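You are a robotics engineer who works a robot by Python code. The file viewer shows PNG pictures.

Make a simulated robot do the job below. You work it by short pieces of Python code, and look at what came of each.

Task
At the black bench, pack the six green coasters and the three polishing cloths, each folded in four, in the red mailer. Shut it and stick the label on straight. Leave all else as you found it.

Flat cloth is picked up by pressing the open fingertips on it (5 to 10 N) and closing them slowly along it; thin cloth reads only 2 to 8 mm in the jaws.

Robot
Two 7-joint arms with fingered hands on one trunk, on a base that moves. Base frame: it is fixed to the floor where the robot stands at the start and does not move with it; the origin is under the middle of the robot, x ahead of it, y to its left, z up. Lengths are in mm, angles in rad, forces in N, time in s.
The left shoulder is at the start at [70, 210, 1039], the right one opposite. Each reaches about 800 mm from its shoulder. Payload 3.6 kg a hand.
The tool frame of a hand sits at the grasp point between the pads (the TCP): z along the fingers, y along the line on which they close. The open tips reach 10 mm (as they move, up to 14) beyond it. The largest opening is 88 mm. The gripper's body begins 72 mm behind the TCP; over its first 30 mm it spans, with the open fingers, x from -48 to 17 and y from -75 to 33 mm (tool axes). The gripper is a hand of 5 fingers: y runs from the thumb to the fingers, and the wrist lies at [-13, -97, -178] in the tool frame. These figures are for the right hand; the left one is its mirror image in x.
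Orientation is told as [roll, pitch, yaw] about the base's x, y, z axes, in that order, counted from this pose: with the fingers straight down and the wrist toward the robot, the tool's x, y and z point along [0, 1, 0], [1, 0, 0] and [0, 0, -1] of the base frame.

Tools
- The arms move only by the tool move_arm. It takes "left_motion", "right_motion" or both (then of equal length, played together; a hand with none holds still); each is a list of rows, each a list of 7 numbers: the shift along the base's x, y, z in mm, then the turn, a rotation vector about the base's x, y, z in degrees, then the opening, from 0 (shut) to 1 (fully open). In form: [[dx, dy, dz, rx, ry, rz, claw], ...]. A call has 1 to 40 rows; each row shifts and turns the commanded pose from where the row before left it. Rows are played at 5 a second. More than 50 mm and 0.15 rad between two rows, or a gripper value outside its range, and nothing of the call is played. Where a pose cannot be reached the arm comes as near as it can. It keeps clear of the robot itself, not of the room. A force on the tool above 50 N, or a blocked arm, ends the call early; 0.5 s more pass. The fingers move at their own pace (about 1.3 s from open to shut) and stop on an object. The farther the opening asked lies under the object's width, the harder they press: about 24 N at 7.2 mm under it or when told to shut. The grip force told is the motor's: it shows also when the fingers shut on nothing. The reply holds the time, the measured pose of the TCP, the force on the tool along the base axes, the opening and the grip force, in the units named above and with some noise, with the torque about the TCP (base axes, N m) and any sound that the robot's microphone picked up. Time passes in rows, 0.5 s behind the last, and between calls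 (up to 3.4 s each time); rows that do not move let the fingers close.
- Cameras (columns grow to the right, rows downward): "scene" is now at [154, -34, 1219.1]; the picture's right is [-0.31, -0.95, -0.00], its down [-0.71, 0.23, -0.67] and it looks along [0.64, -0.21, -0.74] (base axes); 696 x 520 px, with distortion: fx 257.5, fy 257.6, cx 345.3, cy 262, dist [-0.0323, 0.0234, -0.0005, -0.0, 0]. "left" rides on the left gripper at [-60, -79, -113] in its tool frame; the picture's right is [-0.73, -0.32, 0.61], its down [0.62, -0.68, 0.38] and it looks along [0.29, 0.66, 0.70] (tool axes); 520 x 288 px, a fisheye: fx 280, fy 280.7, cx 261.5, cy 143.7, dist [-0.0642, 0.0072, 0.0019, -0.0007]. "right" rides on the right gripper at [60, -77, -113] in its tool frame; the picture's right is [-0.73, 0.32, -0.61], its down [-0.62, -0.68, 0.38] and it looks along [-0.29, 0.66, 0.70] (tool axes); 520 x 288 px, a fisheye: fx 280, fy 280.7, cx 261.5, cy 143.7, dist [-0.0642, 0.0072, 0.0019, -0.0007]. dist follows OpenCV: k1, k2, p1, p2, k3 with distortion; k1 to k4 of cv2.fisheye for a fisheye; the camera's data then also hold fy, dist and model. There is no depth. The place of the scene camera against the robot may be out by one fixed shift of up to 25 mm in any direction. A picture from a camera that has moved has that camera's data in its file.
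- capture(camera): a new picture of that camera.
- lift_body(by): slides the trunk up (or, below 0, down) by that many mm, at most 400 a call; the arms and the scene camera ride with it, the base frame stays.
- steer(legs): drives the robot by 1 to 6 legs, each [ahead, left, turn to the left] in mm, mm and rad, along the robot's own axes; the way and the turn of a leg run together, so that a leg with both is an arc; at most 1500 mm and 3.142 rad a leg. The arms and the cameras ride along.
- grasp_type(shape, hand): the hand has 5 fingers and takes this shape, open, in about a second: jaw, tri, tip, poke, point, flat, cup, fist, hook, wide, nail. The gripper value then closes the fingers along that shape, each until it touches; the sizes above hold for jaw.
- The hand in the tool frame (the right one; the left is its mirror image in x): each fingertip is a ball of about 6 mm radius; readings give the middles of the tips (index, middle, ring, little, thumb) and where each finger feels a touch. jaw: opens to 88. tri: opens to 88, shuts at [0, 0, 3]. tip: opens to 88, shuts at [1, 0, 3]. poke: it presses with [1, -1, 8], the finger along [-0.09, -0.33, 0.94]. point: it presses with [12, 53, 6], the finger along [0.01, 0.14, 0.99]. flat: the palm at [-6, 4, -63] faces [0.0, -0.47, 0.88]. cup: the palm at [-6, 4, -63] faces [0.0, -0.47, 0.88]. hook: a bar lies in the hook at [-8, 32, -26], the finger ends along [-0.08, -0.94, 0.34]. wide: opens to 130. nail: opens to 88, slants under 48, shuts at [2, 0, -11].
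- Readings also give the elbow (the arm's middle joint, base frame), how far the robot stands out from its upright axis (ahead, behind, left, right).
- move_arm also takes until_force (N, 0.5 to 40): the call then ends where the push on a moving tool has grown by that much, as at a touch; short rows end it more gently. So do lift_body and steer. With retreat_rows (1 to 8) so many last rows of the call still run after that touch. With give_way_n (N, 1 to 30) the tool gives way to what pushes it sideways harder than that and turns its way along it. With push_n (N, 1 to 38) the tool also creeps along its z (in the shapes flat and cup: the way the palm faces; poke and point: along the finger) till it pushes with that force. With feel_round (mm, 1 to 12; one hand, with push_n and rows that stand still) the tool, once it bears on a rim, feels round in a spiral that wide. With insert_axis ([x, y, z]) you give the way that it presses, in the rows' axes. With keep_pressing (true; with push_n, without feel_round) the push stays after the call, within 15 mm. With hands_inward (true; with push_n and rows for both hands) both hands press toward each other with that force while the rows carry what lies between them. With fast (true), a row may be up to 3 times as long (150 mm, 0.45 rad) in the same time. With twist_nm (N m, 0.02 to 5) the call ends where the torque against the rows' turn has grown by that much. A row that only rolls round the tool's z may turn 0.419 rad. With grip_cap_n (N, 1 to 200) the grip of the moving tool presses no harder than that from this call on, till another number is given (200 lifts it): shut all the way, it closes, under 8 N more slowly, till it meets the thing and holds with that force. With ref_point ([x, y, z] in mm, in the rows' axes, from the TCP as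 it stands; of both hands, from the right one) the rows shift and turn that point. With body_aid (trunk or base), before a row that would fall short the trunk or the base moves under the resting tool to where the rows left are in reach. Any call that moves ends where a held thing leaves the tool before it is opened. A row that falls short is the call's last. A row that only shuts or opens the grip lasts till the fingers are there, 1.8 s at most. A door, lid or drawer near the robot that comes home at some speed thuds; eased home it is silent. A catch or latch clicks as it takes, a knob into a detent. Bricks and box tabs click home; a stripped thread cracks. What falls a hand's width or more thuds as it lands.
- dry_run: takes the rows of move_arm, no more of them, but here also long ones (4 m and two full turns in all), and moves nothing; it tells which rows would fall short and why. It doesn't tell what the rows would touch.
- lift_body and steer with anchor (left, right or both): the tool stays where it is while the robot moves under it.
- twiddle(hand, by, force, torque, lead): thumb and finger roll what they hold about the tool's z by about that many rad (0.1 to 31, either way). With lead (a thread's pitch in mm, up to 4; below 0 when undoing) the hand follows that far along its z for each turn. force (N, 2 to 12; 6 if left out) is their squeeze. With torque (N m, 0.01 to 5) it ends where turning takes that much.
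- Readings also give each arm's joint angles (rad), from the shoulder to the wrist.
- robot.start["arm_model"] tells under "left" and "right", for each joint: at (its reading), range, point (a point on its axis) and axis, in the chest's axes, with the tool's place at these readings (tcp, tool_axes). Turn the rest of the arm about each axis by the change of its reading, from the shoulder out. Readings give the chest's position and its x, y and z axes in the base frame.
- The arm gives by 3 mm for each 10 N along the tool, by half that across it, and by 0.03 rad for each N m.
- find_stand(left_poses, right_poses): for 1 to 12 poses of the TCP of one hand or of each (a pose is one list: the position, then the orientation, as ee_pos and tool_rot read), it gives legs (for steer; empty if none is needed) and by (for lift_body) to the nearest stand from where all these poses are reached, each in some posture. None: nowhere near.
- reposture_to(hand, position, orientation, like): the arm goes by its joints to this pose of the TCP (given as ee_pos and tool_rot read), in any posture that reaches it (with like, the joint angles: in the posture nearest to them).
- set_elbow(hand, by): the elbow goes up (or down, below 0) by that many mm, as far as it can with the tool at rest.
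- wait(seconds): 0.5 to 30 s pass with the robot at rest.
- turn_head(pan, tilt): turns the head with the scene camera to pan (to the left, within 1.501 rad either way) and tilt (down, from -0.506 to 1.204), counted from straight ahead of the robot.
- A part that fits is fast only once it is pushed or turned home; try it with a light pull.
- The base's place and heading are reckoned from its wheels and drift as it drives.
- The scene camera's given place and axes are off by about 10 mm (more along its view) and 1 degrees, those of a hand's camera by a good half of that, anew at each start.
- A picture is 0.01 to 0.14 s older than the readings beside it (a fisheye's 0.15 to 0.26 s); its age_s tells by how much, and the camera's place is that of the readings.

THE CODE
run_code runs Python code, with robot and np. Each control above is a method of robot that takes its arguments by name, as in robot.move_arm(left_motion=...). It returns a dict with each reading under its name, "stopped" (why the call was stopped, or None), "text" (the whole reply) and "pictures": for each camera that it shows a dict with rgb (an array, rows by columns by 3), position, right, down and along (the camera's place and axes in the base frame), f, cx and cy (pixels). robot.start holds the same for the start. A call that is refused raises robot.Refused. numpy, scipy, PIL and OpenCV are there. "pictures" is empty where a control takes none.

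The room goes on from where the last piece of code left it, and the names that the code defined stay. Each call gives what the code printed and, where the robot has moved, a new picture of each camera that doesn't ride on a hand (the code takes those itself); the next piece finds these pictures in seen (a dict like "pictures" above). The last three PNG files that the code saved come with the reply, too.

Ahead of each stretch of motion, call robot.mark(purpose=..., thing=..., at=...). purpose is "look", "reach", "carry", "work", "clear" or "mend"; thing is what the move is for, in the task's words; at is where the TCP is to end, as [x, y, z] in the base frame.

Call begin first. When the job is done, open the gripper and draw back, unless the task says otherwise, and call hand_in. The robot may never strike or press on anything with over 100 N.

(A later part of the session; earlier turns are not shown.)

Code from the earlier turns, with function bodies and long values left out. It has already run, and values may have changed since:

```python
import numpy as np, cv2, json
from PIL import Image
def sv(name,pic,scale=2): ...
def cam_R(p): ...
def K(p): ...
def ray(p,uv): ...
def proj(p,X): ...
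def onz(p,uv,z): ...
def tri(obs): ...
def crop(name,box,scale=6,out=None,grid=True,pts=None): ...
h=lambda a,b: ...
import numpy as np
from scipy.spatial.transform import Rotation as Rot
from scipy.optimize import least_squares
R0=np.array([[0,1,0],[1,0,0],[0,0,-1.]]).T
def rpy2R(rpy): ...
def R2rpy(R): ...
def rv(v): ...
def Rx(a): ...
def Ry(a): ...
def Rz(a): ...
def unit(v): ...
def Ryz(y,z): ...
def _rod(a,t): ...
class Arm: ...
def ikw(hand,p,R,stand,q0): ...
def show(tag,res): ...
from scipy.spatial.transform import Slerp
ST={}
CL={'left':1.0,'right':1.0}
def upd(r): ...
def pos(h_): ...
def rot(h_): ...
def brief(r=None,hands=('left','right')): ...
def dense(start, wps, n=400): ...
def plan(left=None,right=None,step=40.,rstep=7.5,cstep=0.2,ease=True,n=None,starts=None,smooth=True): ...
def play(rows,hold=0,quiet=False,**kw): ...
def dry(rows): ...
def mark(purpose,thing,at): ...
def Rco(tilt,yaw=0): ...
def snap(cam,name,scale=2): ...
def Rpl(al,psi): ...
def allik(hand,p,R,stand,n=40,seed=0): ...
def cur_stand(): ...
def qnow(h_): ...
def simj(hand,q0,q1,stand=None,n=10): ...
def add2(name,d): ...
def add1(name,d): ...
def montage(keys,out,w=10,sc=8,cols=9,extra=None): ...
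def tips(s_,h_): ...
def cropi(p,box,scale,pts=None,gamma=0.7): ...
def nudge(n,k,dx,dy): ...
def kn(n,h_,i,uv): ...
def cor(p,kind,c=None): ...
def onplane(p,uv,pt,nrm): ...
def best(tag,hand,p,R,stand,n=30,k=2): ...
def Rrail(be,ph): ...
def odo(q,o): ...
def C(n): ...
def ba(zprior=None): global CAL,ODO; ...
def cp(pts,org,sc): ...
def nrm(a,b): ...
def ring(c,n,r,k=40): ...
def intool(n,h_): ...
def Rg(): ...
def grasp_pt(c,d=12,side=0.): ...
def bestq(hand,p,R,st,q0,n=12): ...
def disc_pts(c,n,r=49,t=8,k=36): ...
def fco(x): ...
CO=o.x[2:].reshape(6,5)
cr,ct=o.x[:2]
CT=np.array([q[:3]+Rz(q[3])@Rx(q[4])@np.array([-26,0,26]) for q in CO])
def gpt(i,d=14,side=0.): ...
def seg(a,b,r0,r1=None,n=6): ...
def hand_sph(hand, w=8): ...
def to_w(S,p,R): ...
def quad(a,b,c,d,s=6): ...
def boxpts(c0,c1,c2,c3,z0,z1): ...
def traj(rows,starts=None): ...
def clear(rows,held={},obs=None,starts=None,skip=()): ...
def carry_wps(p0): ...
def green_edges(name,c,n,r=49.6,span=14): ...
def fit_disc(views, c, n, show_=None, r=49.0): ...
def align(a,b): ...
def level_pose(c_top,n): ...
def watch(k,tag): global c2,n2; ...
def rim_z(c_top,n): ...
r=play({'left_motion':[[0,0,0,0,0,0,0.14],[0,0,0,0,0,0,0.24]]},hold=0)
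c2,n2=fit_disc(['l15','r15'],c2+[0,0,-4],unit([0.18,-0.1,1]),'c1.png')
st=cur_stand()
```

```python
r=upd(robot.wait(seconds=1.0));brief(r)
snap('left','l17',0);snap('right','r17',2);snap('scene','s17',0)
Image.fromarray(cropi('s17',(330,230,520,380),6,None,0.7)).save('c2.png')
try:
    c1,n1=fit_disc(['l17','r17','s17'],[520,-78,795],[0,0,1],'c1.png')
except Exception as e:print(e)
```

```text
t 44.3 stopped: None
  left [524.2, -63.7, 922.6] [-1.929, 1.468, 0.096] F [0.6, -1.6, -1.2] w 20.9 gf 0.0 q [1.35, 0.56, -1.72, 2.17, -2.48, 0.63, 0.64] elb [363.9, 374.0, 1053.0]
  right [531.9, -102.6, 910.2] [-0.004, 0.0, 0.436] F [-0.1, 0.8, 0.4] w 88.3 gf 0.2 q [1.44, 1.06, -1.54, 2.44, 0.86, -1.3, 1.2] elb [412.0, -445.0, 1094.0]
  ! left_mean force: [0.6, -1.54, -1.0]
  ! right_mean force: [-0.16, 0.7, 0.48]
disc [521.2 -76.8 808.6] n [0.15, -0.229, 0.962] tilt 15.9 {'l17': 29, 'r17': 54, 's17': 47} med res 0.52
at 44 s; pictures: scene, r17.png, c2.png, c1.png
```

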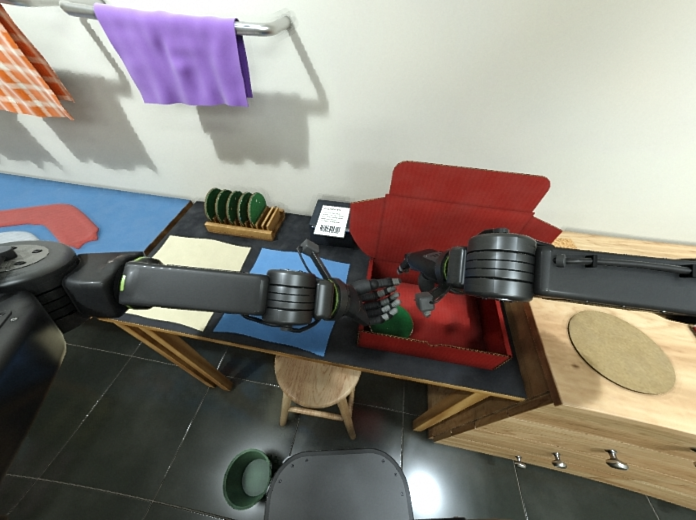

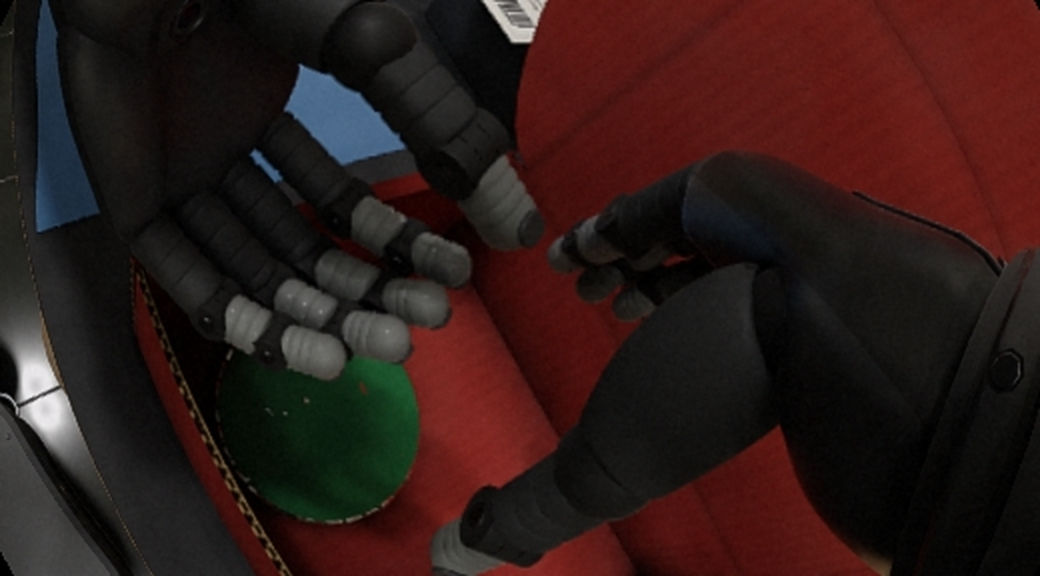

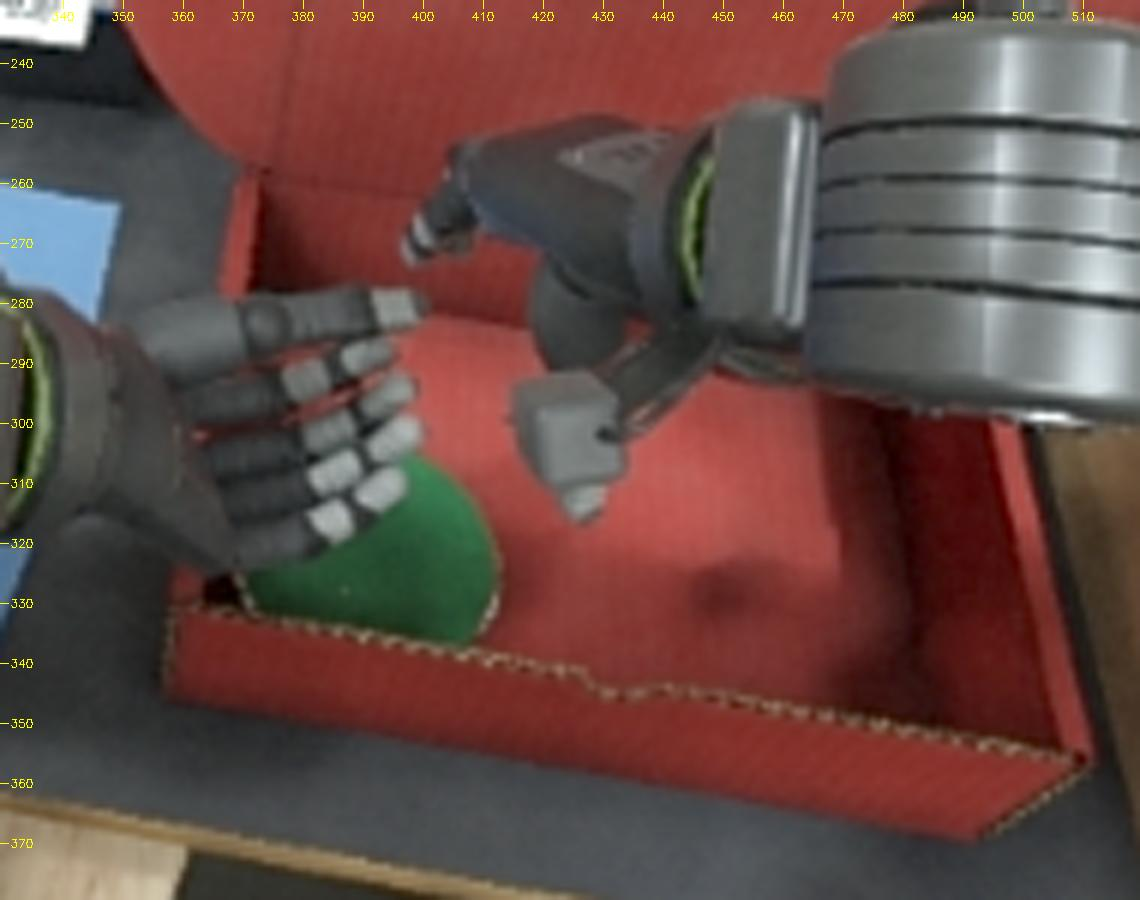

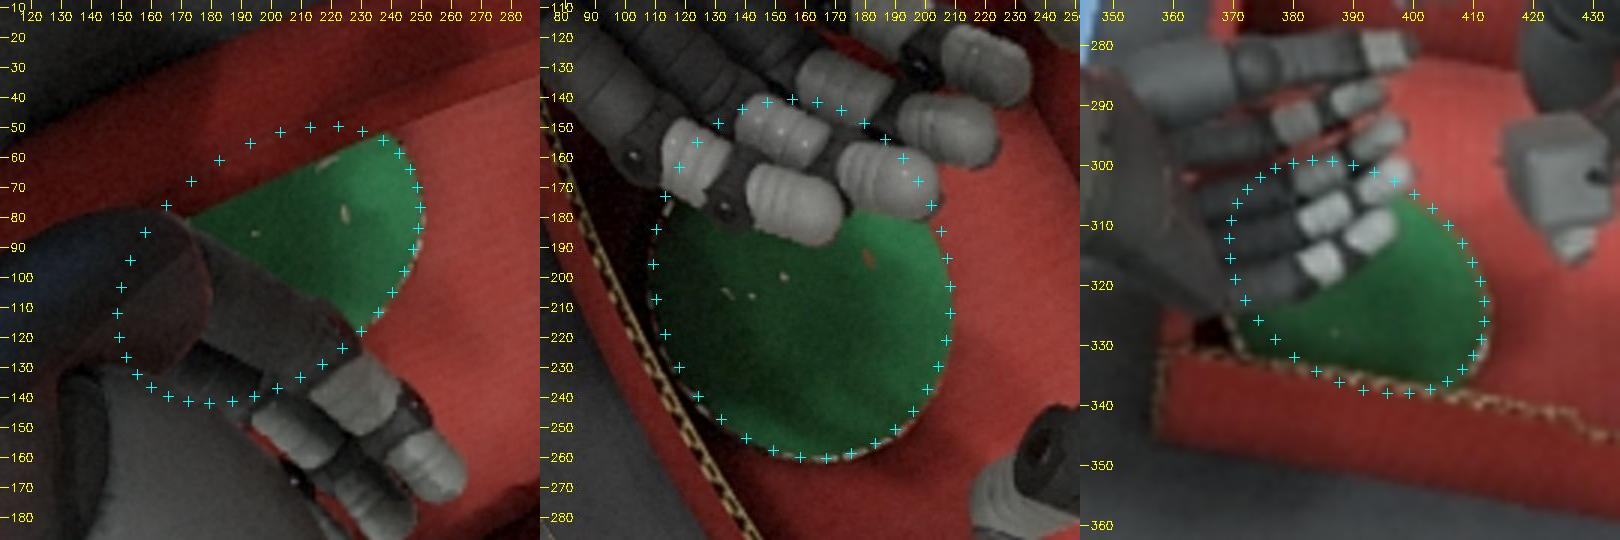

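```python
fit_disc(['r17'],c1,n1)
g=gpt(1,d=12.5,side=-3);pre=g-Rg()[:,2]*28
sl=lambda A,B,t:Slerp([0,1],Rot.from_matrix([A,B]))(t).as_matrix()
Rn=rot('left')
Lw=[(pos('left')-Rn[:,2]*70+[0,0,8],Rn,0.22),([560,130,945],sl(Rn,Rg(),0.3),0.22),(pre+[-55,-25,30],sl(Rn,Rg(),0.85),0.22),(pre,Rg(),0.21)]
rows=plan(left=Lw);dry(rows);clear(rows)
mark('reach','green coaster 2',pre)
r=play(rows)
snap('left','l18',0);snap('right','r18',2);snap('scene','s18',0)
Xs=np.vstack([ring(q[:3]+s_*nrm(*q[3:])*ct/2,nrm(*q[3:]),cr) for q in CO[1:3] for s_ in(1,-1)])
Image.fromarray(cropi('l18',(200,100,420,288),5,np.vstack([proj(C('l18'),Xs),proj(C('l18'),tips(ST,'left'))]),0.8)).save('c2.png')
c1,n1=fit_disc(['r18'],c1,n1)
U=ring(c1,n1,49,36)
Image.fromarray(np.hstack([cropi('r18',(60,100,240,280),4,proj(C('r18'),U)),cropi('s18',(345,270,435,360),8,proj(C('s18'),U))])).save('c1.png')
```

```text
disc [527.8 -80.  778.3] n [-0.042, -0.039, 0.998] tilt 3.3 {'r17': 61} med res 0.21
16 rows; every row is in reach
left fingertips at the last pose, as now bent (base frame): [[750.0, 324.0, 888.0], [741.0, 325.0, 877.0], [728.0, 325.0, 870.0], [711.0, 328.0, 869.0], [745.0, 290.0, 885.0]]
   near ('left', 'box') 23 mm at row 1 [470.0, -31.0, 885.0]
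t 47.9 stopped: None
  left [743.2, 307.1, 886.2] [-0.784, 0.005, 1.515] F [0.3, -0.7, 0.2] w 19.1 gf 0.1 q [1.74, 0.47, -2.22, 1.44, -2.4, 1.17, -0.14] elb [384.0, 355.0, 1148.0]
  ! left joints allow a turn about the tool's z of: [0.524, -6.283]
disc [526.3 -79.2 782.1] n [-0.011, -0.013, 1.0] tilt 1.0 {'r18': 86} med res 0.18
at 48 s; pictures: scene, r18.png, c2.png, c1.png
```

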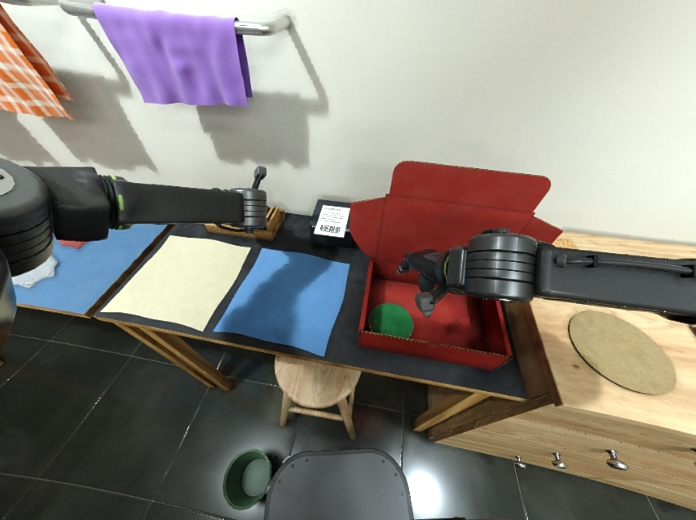

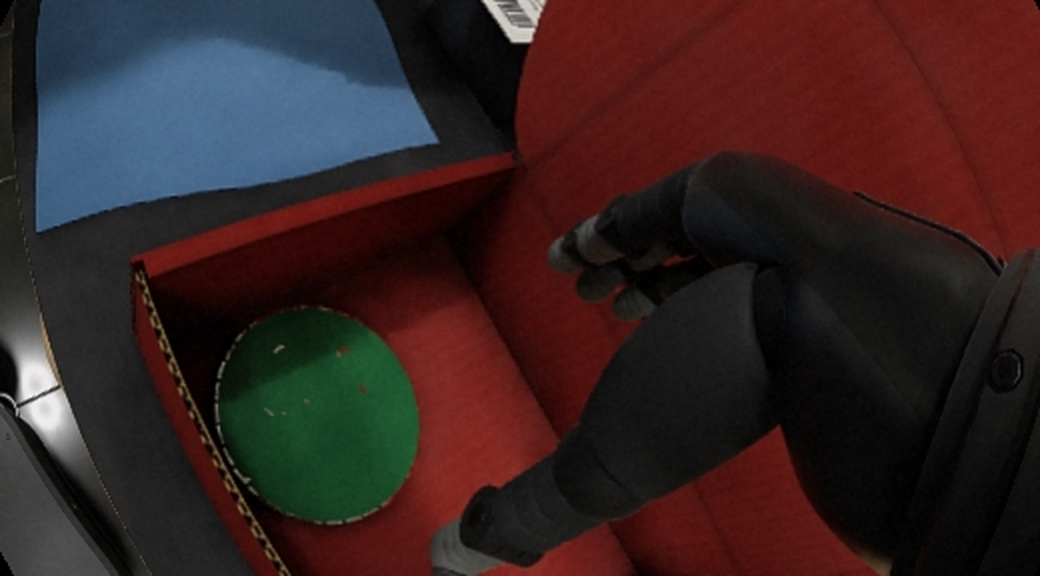

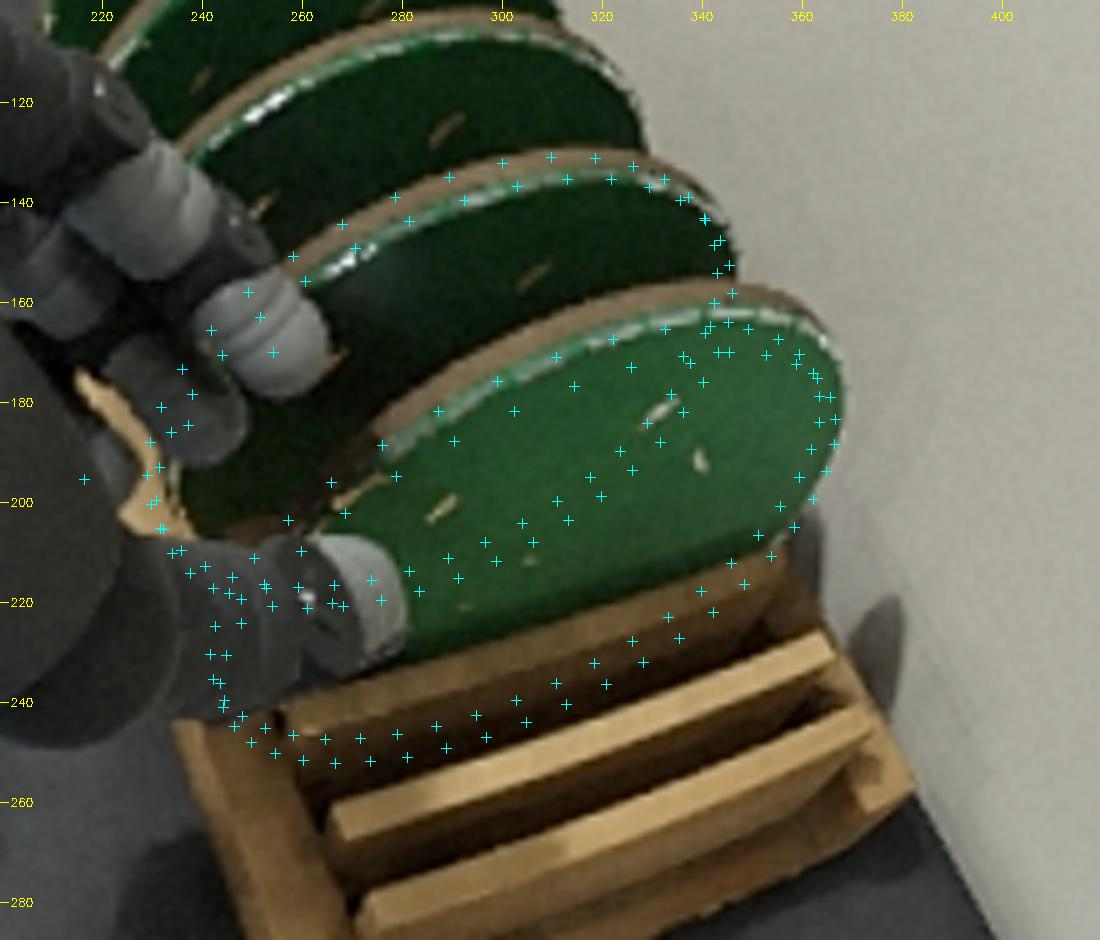

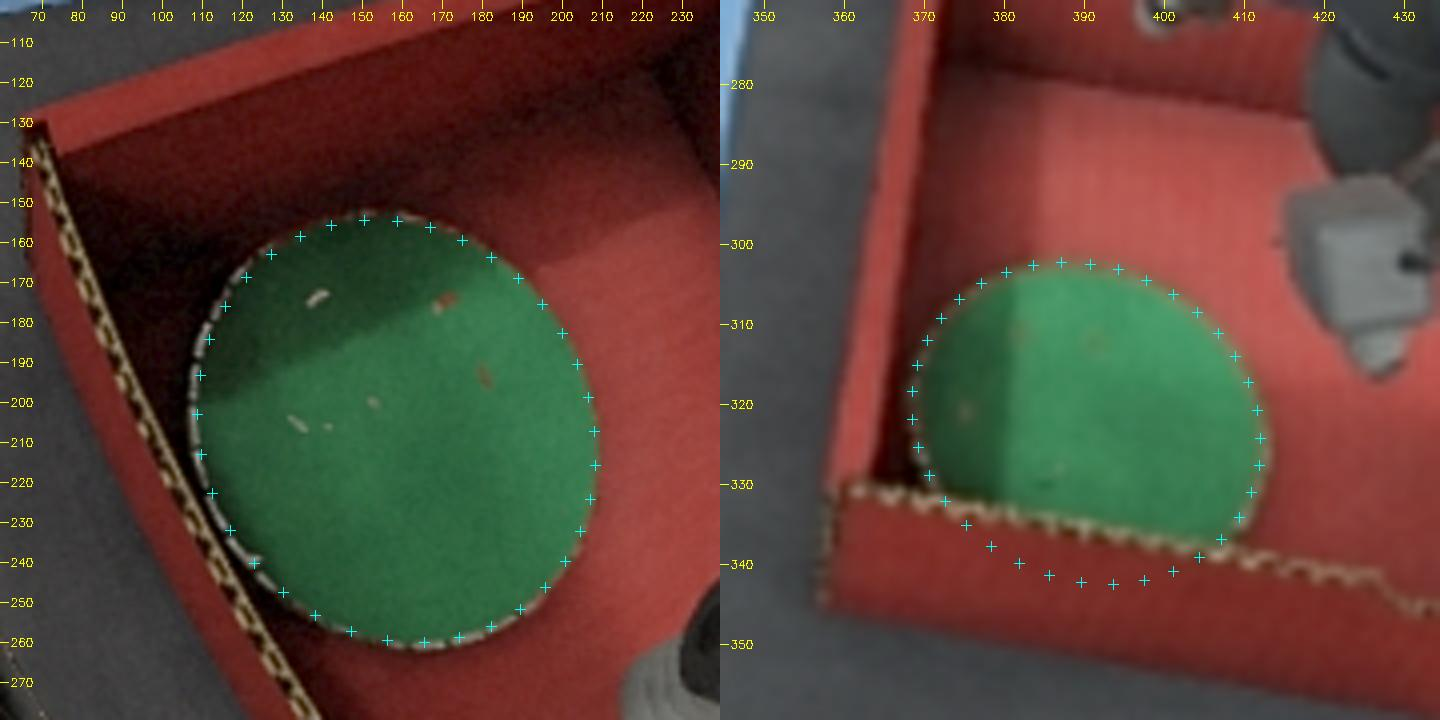

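```python
Rp=Rz(22)@R0
p1=np.array([524,-82,812.])
rows=plan(right=[([534,-90,870],Rp,0.12),(p1,Rp,0.03)],step=25,cstep=0.12)
dry(rows);clear(rows,skip=('bench',))
st_={'right':(p1+[0,0,-15],Rp,0.03)}
clear(plan(right=[(p1+[63,-9,-15],Rp,0.03)],starts=st_),starts=st_,skip=('bench',));
```

```text
9 rows; every row is in reach
right fingertips at the last pose, as now bent (base frame): [[568.0, -59.0, 808.0], [573.0, -72.0, 807.0], [579.0, -85.0, 810.0], [582.0, -98.0, 827.0], [479.0, -101.0, 809.0]]
   near ('right', 'box') 12 mm at row 9 [484.0, -96.0, 860.0]
   near ('right', 'box') 2 mm at row 4 [630.0, -112.0, 829.0]
   near ('right', 'lid') 8 mm at row 4 [620.0, -116.0, 855.0]
at 48 s; pictures: scene
```

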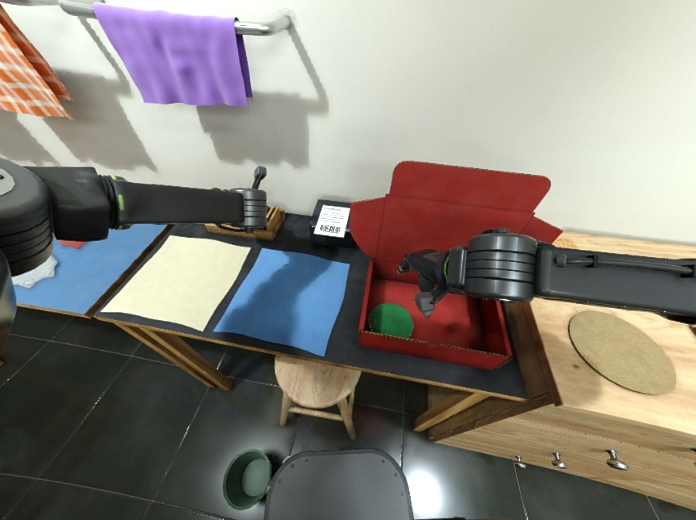

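```python
p1=np.array([521,-82,812.])
mark('mend','green coaster 1',p1+[0,0,-15])
r=play(plan(right=[([532,-90,870],Rp,0.12),(p1,Rp,0.03)],step=25,cstep=0.12))
r=play({'right_motion':[[0,0,-3,0,0,0,0.03]]*9},until_force=3);print(r['right_fingertips'])
snap('right','r19',2)
```

```text
t 50.2 stopped: None
  right [520.5, -81.4, 811.3] [-0.002, 0.005, 0.386] F [-0.2, 0.4, 0.8] w 4.6 gf 0.1 q [1.21, 0.94, -1.68, 2.36, 0.49, -1.28, 1.39] elb [426.0, -418.0, 1040.0]
  ! right joints allow a turn about the tool's z of: [0.175, -4.014]
t 52.0 stopped: stopped in row 7 (right hand): the force on the tool changed by as much as was asked; the commanded pose now lies on the row's line, as far along as the tool got
  right [520.5, -82.2, 799.0] [-0.002, 0.005, 0.386] F [-0.2, 0.0, -0.6] w 3.9 gf 0.0 q [1.18, 0.93, -1.69, 2.34, 0.45, -1.26, 1.39] elb [424.0, -417.0, 1034.0]
  ! right joints allow a turn about the tool's z of: [0.175, -4.014]
  ! stopped in row 7 (right hand): the force on the tool changed by as much as was asked; the commanded pose now lies on the row's line, as far along as the tool got
[[5.2, 7.9, 3.2], [-8.3, 7.8, 3.9], [-23.4, 7.9, 0.5], [-35.9, 9.7, -10.0], [0.0, -7.8, 2.6]]
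at 52 s; pictures: scene, r19.png
```

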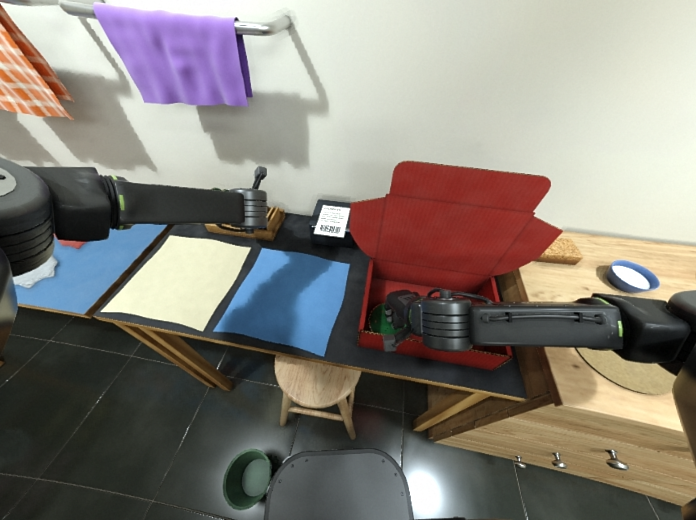

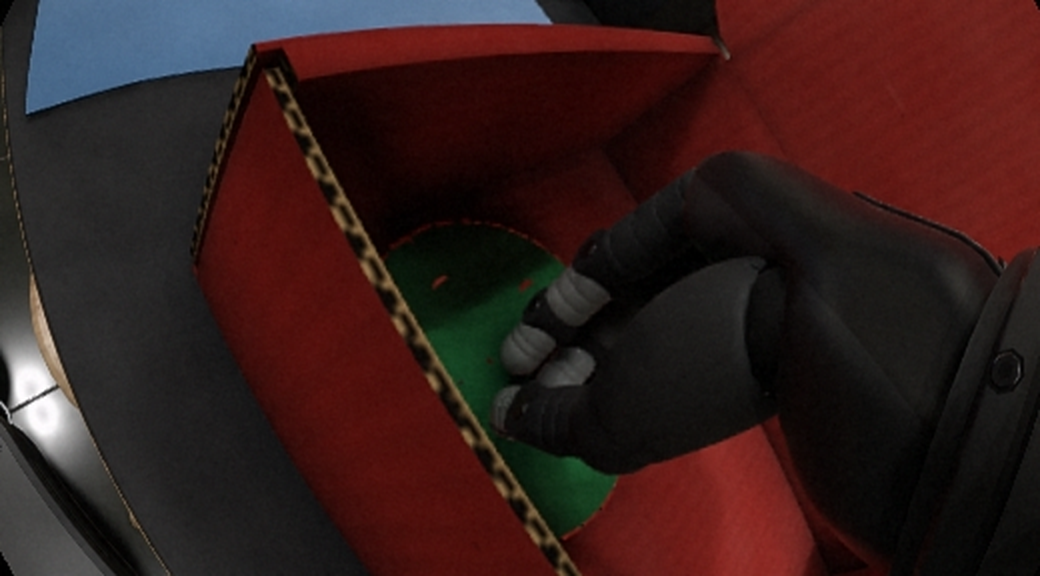

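```python
mark('mend','green coaster 1',pos('right')+[62,-8,-2])
rows={'right_motion':[[0,0,-1.5,0,0,0,0.03]]+[[62/7,-8/7,0,0.3,-0.9,0,0.03]]*7}
r=play(rows,push_n=2.5)
snap('right','r20',2);snap('scene','s20',0)
```

```text
t 54.2 stopped: None
  right [582.1, -88.8, 800.2] [-0.004, -0.11, 0.389] F [-2.3, -0.1, 6.2] w 3.0 gf 0.0 q [1.17, 0.96, -1.66, 2.19, 0.39, -1.09, 1.33] elb [419.0, -423.0, 1034.9]
  ! right_touch: [-, -, -, -, [4.2, -11.6, 10.2]]
  ! right joints allow a turn about the tool's z of: [0.349, -0.873]
at 54 s; pictures: scene, r20.png
```

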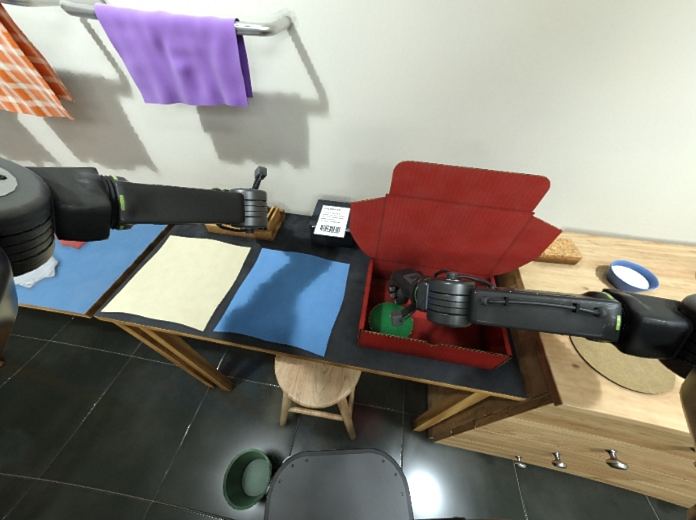

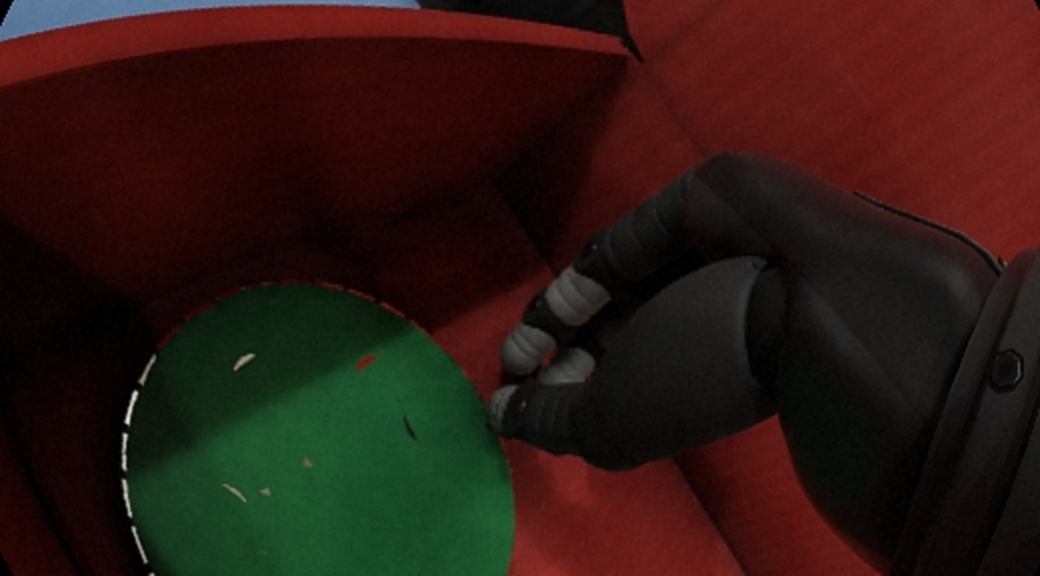

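```python
def fit_rack(i,name):
    # top face (green, looking to -y) of coaster i in the left picture
    n0=-nrm(*CO[i,3:]);c0=CO[i,:3]+n0*2.4
    p=C(name);best_=None
    E=green_edges(name,c0,n0,48.5,12)
    X=onplane(p,E,c0,n0);keep=(X[:,2]>830);E=E[keep]
    def f(x):
        n=-nrm(CO[i,3],x[1]);piv=CO[i,:3]+np.array([x[2],x[0],-48]);c=piv+Rz(CO[i,3])@Rx(x[1])@np.array([0,0,48.])+n*2.4
        X=onplane(p,E,c,n);return np.r_[(np.linalg.norm(X-c,axis=1)-48.5)/.7,x[0]/1.0,x[2]/1.5]
    o=least_squares(f,[0,CO[i,4],0],loss='soft_l1');x=o.x
    c=CO[i,:3]+np.array([x[2],x[0],-48])+Rz(CO[i,3])@Rx(x[1])@np.array([0,0,48.])
    top=c+Rz(CO[i,3])@Rx(x[1])@np.array([-26,0,26])
    print('coaster',i+1,'pts',len(E),x,'top',top,'was',CT[i],'res %.2f'%np.median(np.abs(o.fun)))
    return top
t2=fit_rack(1,'l18')
print('check on coaster 1:');fit_rack(0,'l5')
park=np.array([535,-300,935.])
Rw=[([570,-105,850],None,0.03),([565,-200,900],Rz(20)@R0,0.03),(park,Rz(15)@R0,0.03)]
rows=plan(right=Rw);dry(rows);clear(rows,skip=('bench',));
```

```text
coaster 2 pts 7 [ 0.1 -4.2  5.8] top [769.8 314.5 862.4] was [763.7 309.8 862.6] res 3.29
check on coaster 1:
coaster 1 pts 11 [ 0.1 -1.4  0.3] top [762.7 279.6 862.6] was [762.4 278.3 862.6] res 0.38
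9 rows; every row is in reach
right fingertips at the last pose, as now bent (base frame): [[543.0, -294.0, 929.0], [546.0, -308.0, 928.0], [551.0, -321.0, 933.0], [555.0, -334.0, 943.0], [527.0, -303.0, 929.0]]
   near ('right', 'box') 12 mm at row 1 [619.0, -114.0, 846.0]
   near ('right', 'lid') 14 mm at row 1 [619.0, -114.0, 846.0]
at 54 s; pictures: scene
```

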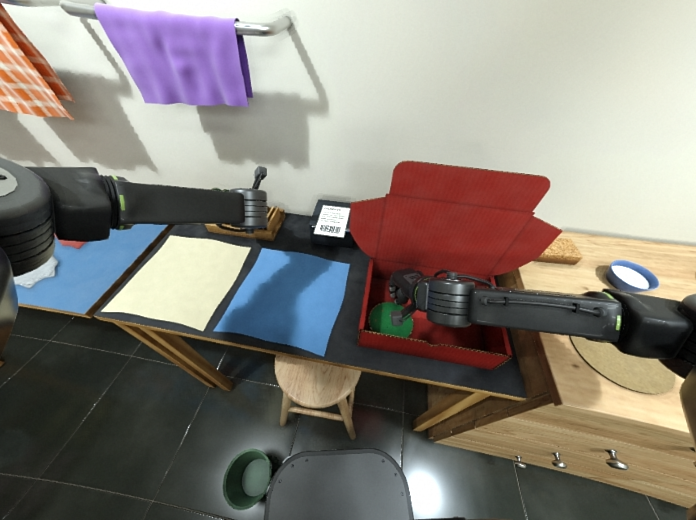

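```python
from scipy.ndimage import map_coordinates as mc
def fit_rack(i,name):
    p=C(name);im=cv2.GaussianBlur(p['rgb'].astype(np.float32),(0,0),0.5)
    ck=(im[...,0]-im[...,1])/(im[...,1]+25)*3+(im[...,0]-im[...,2])/(im[...,1]+25)
    gr=(im[...,1]-im[...,0])/(im.sum(2)+30)
    def circ(x,s_,angs):
        Rm=Rz(CO[i,3])@Rx(x[1]);c=CO[i,:3]+np.array([x[2],x[0],-48])+Rm@np.array([0,s_*ct/2,48.])
        a=np.radians(angs);return c+(np.c_[np.cos(a),0*a,np.sin(a)]*cr)@Rm.T
    x=np.array([0,CO[i,4],0.]);A1=np.arange(55,131,5.);A2=np.arange(-10,25,5.)
    for it in range(2):
        E=[]
        for s_,A in((1,A1),(-1,A2)):
            U=proj(p,circ(x,s_,A));U2=proj(p,circ(x,s_,A+1));uc=proj(p,CO[i,:3])
            for a,u,u2 in zip(A,U,U2):
                t=u2-u;nn=unit([t[1],-t[0]]);nn*=np.sign(nn@(u-uc));ss=np.arange(-10,11,.25);Q=u+ss[:,None]*nn
                v=mc(ck if s_>0 else gr,[Q[:,1],Q[:,0]],order=1)
                th=0.3 if s_>0 else 0.035
                k=np.where(v>th)[0]
                if len(k)>5 and k[-1]<len(ss)-3:E.append((s_,a,Q[k[-1]],nn))
        def f(x): return np.r_[[ (proj(p,circ(x,s_,np.array([a])))-q)@nn/.6 for s_,a,q,nn in E],x[0]/.7,x[2]/2]
        o=least_squares(f,x,loss='soft_l1');x=o.x
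    c=CO[i,:3]+np.array([x[2],x[0],-48])+Rz(CO[i,3])@Rx(x[1])@np.array([0,0,48.])
    top=c+Rz(CO[i,3])@Rx(x[1])@np.array([-26,0,26])
    print('coaster',i+1,'pts',len(E),x,'top',top,'was',CT[i],'res %.2f'%np.median(np.abs(o.fun)))
    return top
fit_rack(0,'l5');t2=fit_rack(1,'l18')
```

```text
coaster 1 pts 23 [-0.1 -1.2  0.4] top [762.8 279.2 862.6] was [762.4 278.3 862.6] res 0.33
coaster 2 pts 23 [ 0.1 -5.3  6.2] top [770.2 315.9 862.3] was [763.7 309.8 862.6] res 0.30
at 54 s; pictures: none, as the robot has not moved
```

```python
def pick_wps(T,s=3.,dd=15.):
    R=Rg();x,y,z=R.T
    base=T-x*3-z*(49.5-36.8)   # rim point
    f=lambda d,side:base+z*(d-3)+y*side
    return [(f(-6,-4.8),R,0.21),(f(4,-4.8),R,0.2),(f(dd,-2.3-s),R,0.1)]
Lw=pick_wps(t2,s=6.5,dd=14.5);print([w[0] for w in Lw])
mark('clear','the red mailer',park)
rowsR=plan(right=Rw)
N=len(rowsR['right_motion'])
rowsL=plan(left=Lw,n=N)
mark('reach','green coaster 2',Lw[-1][0])
r=play({**rowsL,**rowsR})
r=play({'left_motion':[[0,0,0,0,0,0,0.0]]},grip_cap_n=12);print(r['left_fingertips'])
snap('left','l21',0)
Image.fromarray(cropi('l21',(180,90,420,288),5,proj(C('l21'),tips(ST,'left')),0.8)).save('c1.png')
```

```text
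[array([756.7, 311.8, 879.7]), array([763.8, 311.4, 872.7]), array([771. , 307. , 865.2])]
t 57.5 stopped: None
  left [761.4, 310.5, 876.6] [-0.785, -0.019, 1.538] F [-22.3, 5.8, 20.0] w 12.0 gf 10.2 q [1.68, 0.39, -2.21, 1.25, -2.37, 1.13, -0.2] elb [398.0, 333.0, 1128.0]
  right [535.9, -301.5, 932.3] [-0.003, -0.01, 0.26] F [0.3, 0.1, -0.4] w 3.5 gf 0.0 q [1.43, 1.74, -1.47, 2.39, 1.16, -1.0, 0.69] elb [229.0, -531.0, 1121.0]
  ! left_touch: [[-4.8, 5.9, 1.8], [10.2, 23.4, -0.8], [22.1, 4.0, 2.4], -, [-1.0, 0.3, -0.2]]
  ! left joints allow a turn about the tool's z of: [0.524, -1.571]
  ! right joints allow a turn about the tool's z of: [0.524, -1.571]
t 57.9 stopped: None
  left [761.5, 310.6, 876.7] [-0.785, -0.019, 1.538] F [-21.9, 6.5, 20.5] w 11.5 gf 11.6 q [1.68, 0.39, -2.21, 1.25, -2.37, 1.13, -0.2] elb [398.0, 333.0, 1128.0]
  ! left_mean force: [-22.31, 5.92, 20.04]
  ! left_touch: [[-4.7, 6.2, 2.0], [9.7, 23.0, 0.0], [22.3, 4.4, 2.6], -, [-0.9, -0.7, 0.8]]
  ! right_mean force: [0.19, -0.01, -0.45]
  ! left joints allow a turn about the tool's z of: [0.524, -1.571]
[[-4.7, 9.0, 2.8], [10.8, 10.5, 1.1], [22.4, 9.1, 0.2], [36.8, 8.2, -10.1], [-0.7, -5.0, -0.1]]
at 58 s; pictures: scene, c1.png
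```

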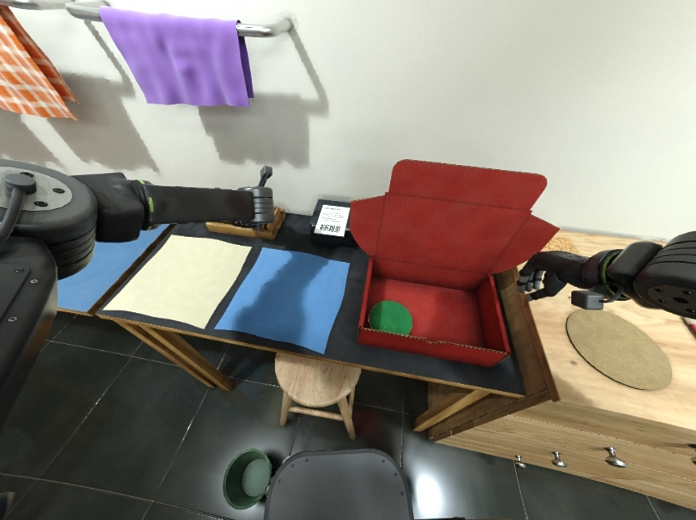

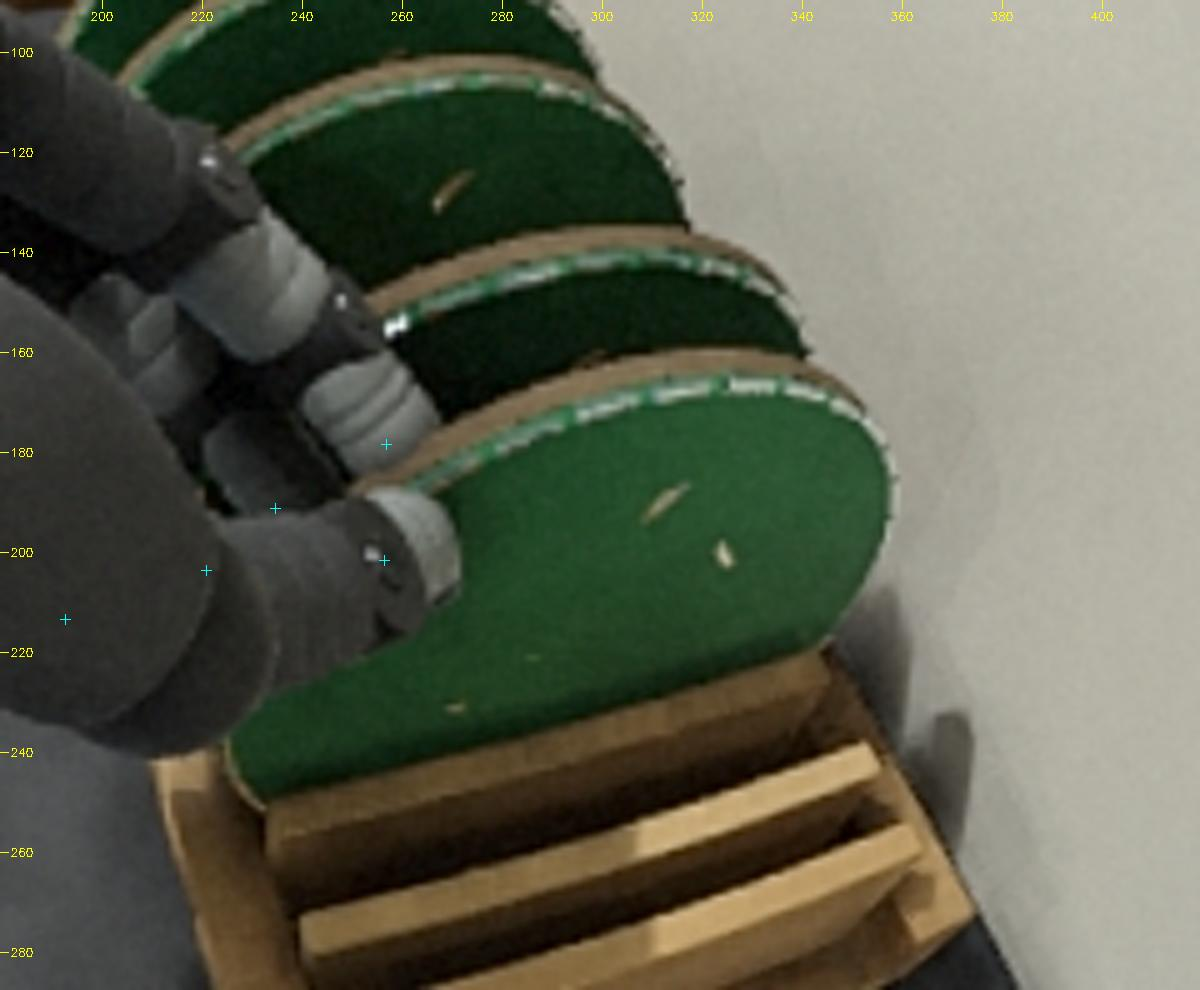

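```python
def Rg(t=16): return Rco(45,-3)@Rx(-t)
print(Rg().round(2).tolist())
cmd=(Lw[-1][0],Rco(45,-3),0.0)
back_=pos('left')-Rco(45,-3)[:,2]*20
rows=plan(left=[(pos('left')-Rco(45,-3)[:,2]*3,None,0.17),(back_,Rg(),0.21)],starts={'left':cmd},step=12,cstep=0.12,rstep=6)
dry(rows)
```

```text
[[-0.71, -0.14, 0.69], [0.04, 0.97, 0.24], [-0.71, 0.19, -0.68]]
6 rows; every row is in reach
left fingertips at the last pose, as now bent (base frame): [[752.0, 320.0, 894.0], [740.0, 321.0, 885.0], [730.0, 320.0, 876.0], [714.0, 318.0, 873.0], [749.0, 306.0, 890.0]]
at 58 s; pictures: scene
```

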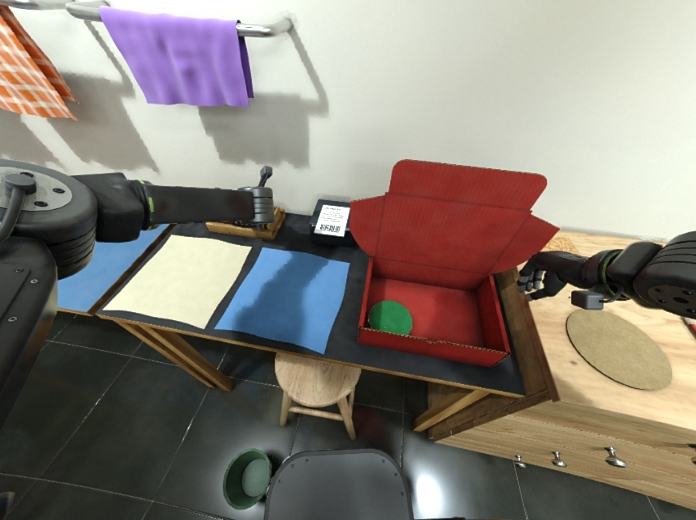

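```python
CMD={'left':(cmd[0],cmd[1]),'right':(pos('right'),rot('right'))}
_plan=plan
def plan(left=None,right=None,starts=None,**kw):
    s_={k:(CMD[k][0],CMD[k][1],CL[k]) for k in CMD};s_.update(starts or {})
    return _plan(left=left,right=right,starts=s_,**kw)
def sync(*hs):
    for h_ in hs or('left','right'):CMD[h_]=(pos(h_),rot(h_))
def play(rows,hold=0,quiet=False,**kw):
    rows={k:list(v)+[[0,0,0,0,0,0,v[-1][6]]]*hold for k,v in rows.items()}
    N=len(next(iter(rows.values())))
    for i in range(0,N,40):
        part={k:[[float(x) for x in row] for row in v[i:i+40]] for k,v in rows.items()}
        r=upd(robot.move_arm(**part,**kw))
        for k,v in part.items():
            h_=k[:-7];CL[h_]=v[-1][6];p,R=CMD[h_]
            for row in v:p=p+np.array(row[:3]);R=rv(row[3:6])@R
            CMD[h_]=(p,R)
            if r['stopped'] or 'push_n' in kw or 'give_way_n' in kw or 'ref_point' in kw: sync(h_)
            elif np.linalg.norm(p-pos(h_))>2.5: print('   %s is off its command by'%h_,pos(h_)-p)
        if r['stopped']:break
    if not quiet: brief(r,[k[:-7] for k in rows])
    return r
mark('mend','green coaster 2',back_)
r=play(rows,hold=1)
snap('left','l22',0)
t2=fit_rack(1,'l22');t3=fit_rack(2,'l22');t4=fit_rack(3,'l22')
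Xs=np.vstack([ring(q[:3]+s_*nrm(*q[3:])*ct/2,nrm(*q[3:]),cr) for q in CO[1:4] for s_ in(1,)])
Image.fromarray(cropi('l22',(180,90,420,288),5,np.vstack([proj(C('l22'),Xs),proj(C('l22'),tips(ST,'left'))]),0.8)).save('c1.png')
```

```text
t 60.3 stopped: None
  left [748.0, 310.9, 889.9] [-0.808, -0.199, 1.721] F [0.2, 0.1, -0.2] w 17.7 gf 0.1 q [1.7, 0.28, -2.28, 1.25, -2.34, 1.42, -0.1] elb [411.0, 303.0, 1134.0]
  ! left joints allow a turn about the tool's z of: [0.873, -3.665]
coaster 2 pts 22 [-0.2 -3.6 -0.5] top [763.4 313.4 862.4] was [763.7 309.8 862.6] res 0.27
coaster 3 pts 20 [ 0.2 -2.   2.5] top [767.7 343.5 862.4] was [765.2 341.7 862.4] res 0.28
coaster 4 pts 17 [-1.  -1.6  0.5] top [767.3 374.7 862.1] was [766.8 374.1 862.2] res 0.42
at 60 s; pictures: scene, c1.png
```

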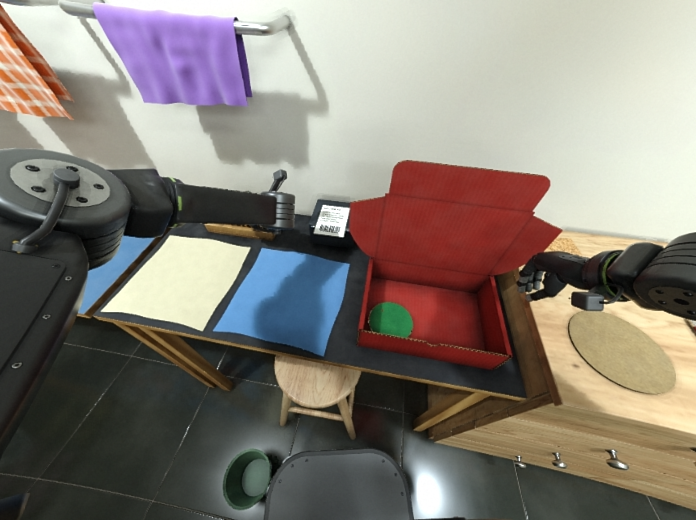

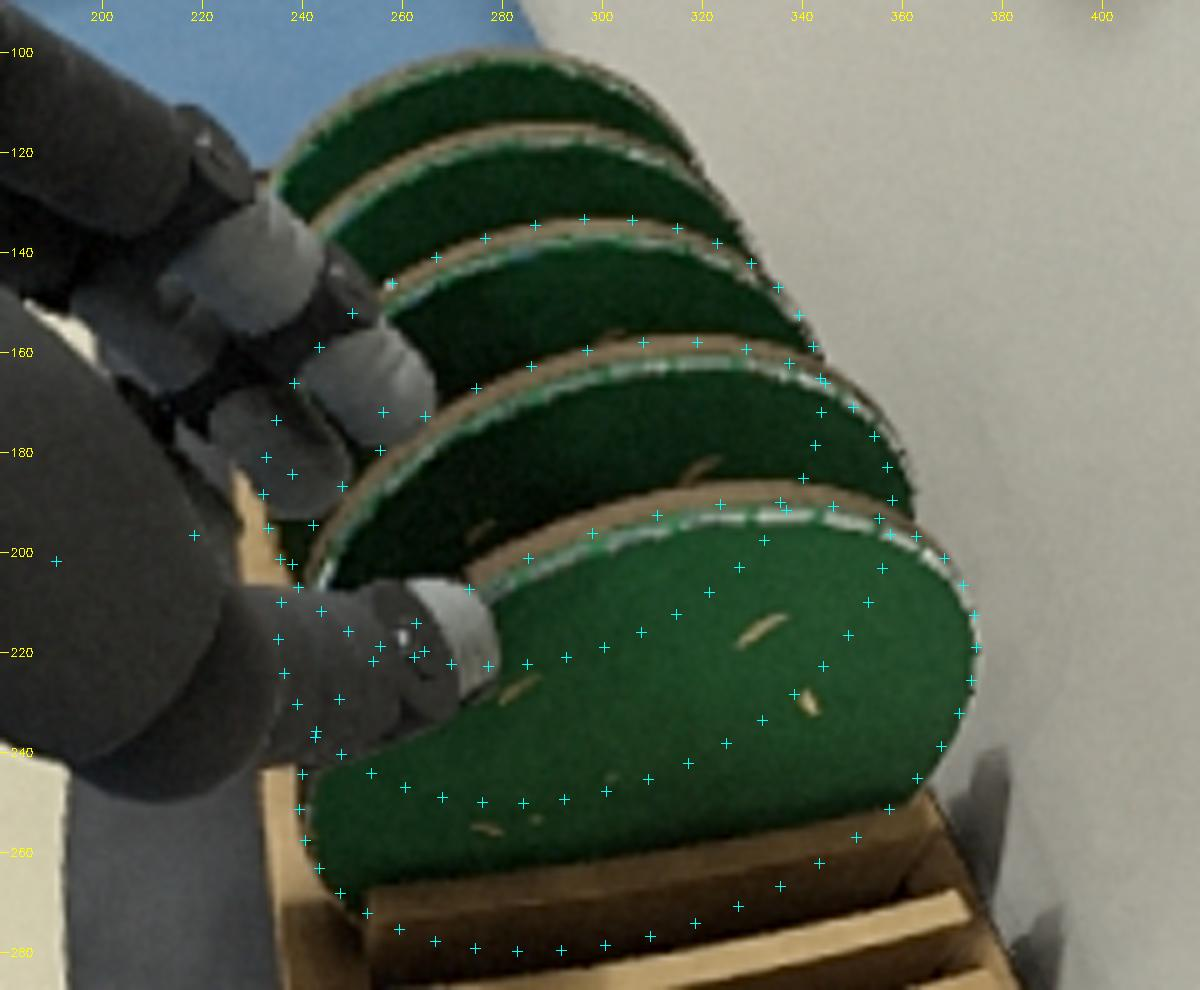

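```python
def pick_pt(T,d,side):
    x,y,z=Rco(45,-3).T
    return T-x*3-z*(49.5-36.8)+z*d+y*side
def pick(T,d=14):
    g=pick_pt(T,d,-4.0)
    rows=plan(left=[(pick_pt(T,-3,-4.0),Rg(),0.2),(g,Rg(),0.2)],step=10,ease=False)
    dd=robot.dry_run(**rows)
    if 'fall short' in dd['text']:print(dd['text']);return False
    r=play(rows,until_force=6,quiet=True)
    if r['stopped']:brief(r,['left']);return False
    y=Rco(45,-3)[:,1]
    r=play({'left_motion':[[*(y*1.5),0,0,0,0.1],[0,0,0,0,0,0,0.0],[0,0,0,0,0,0,0.0]]},grip_cap_n=12);print(r['left_fingertips'])
    return 1.5<r['left_grip_width']<12 and r['left_grip_force']>8
mark('reach','green coaster 2',pick_pt(t2,14,-2.5))
ok=pick(t2);print(ok)
snap('left','l23',0)
Image.fromarray(cropi('l23',(180,90,420,288),5,proj(C('l23'),tips(ST,'left')),0.8)).save('c1.png')
```

```text
t 63.6 stopped: None
  left [766.7, 310.4, 862.9] [-0.808, -0.199, 1.719] F [-0.3, -0.3, 0.0] w 1.4 gf 11.9 q [1.6, 0.21, -2.28, 1.07, -2.35, 1.35, -0.13] elb [419.0, 283.0, 1107.0]
  ! left_mean force: [-0.28, -0.04, 0.58]
  ! left_touch: [[-5.8, 2.7, 1.6], [8.8, 1.8, 2.4], [23.6, 2.9, -0.9], -, [-0.2, -4.3, 3.4]]
  ! right_mean force: [0.34, -0.1, -0.82]
  ! left joints allow a turn about the tool's z of: [0.873, -3.665]
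[[-5.3, 6.9, 3.5], [8.7, 6.9, 3.1], [23.6, 5.6, -0.3], [36.3, 3.2, -9.7], [-0.8, -7.2, 1.3]]
False
at 64 s; pictures: scene, c1.png
```

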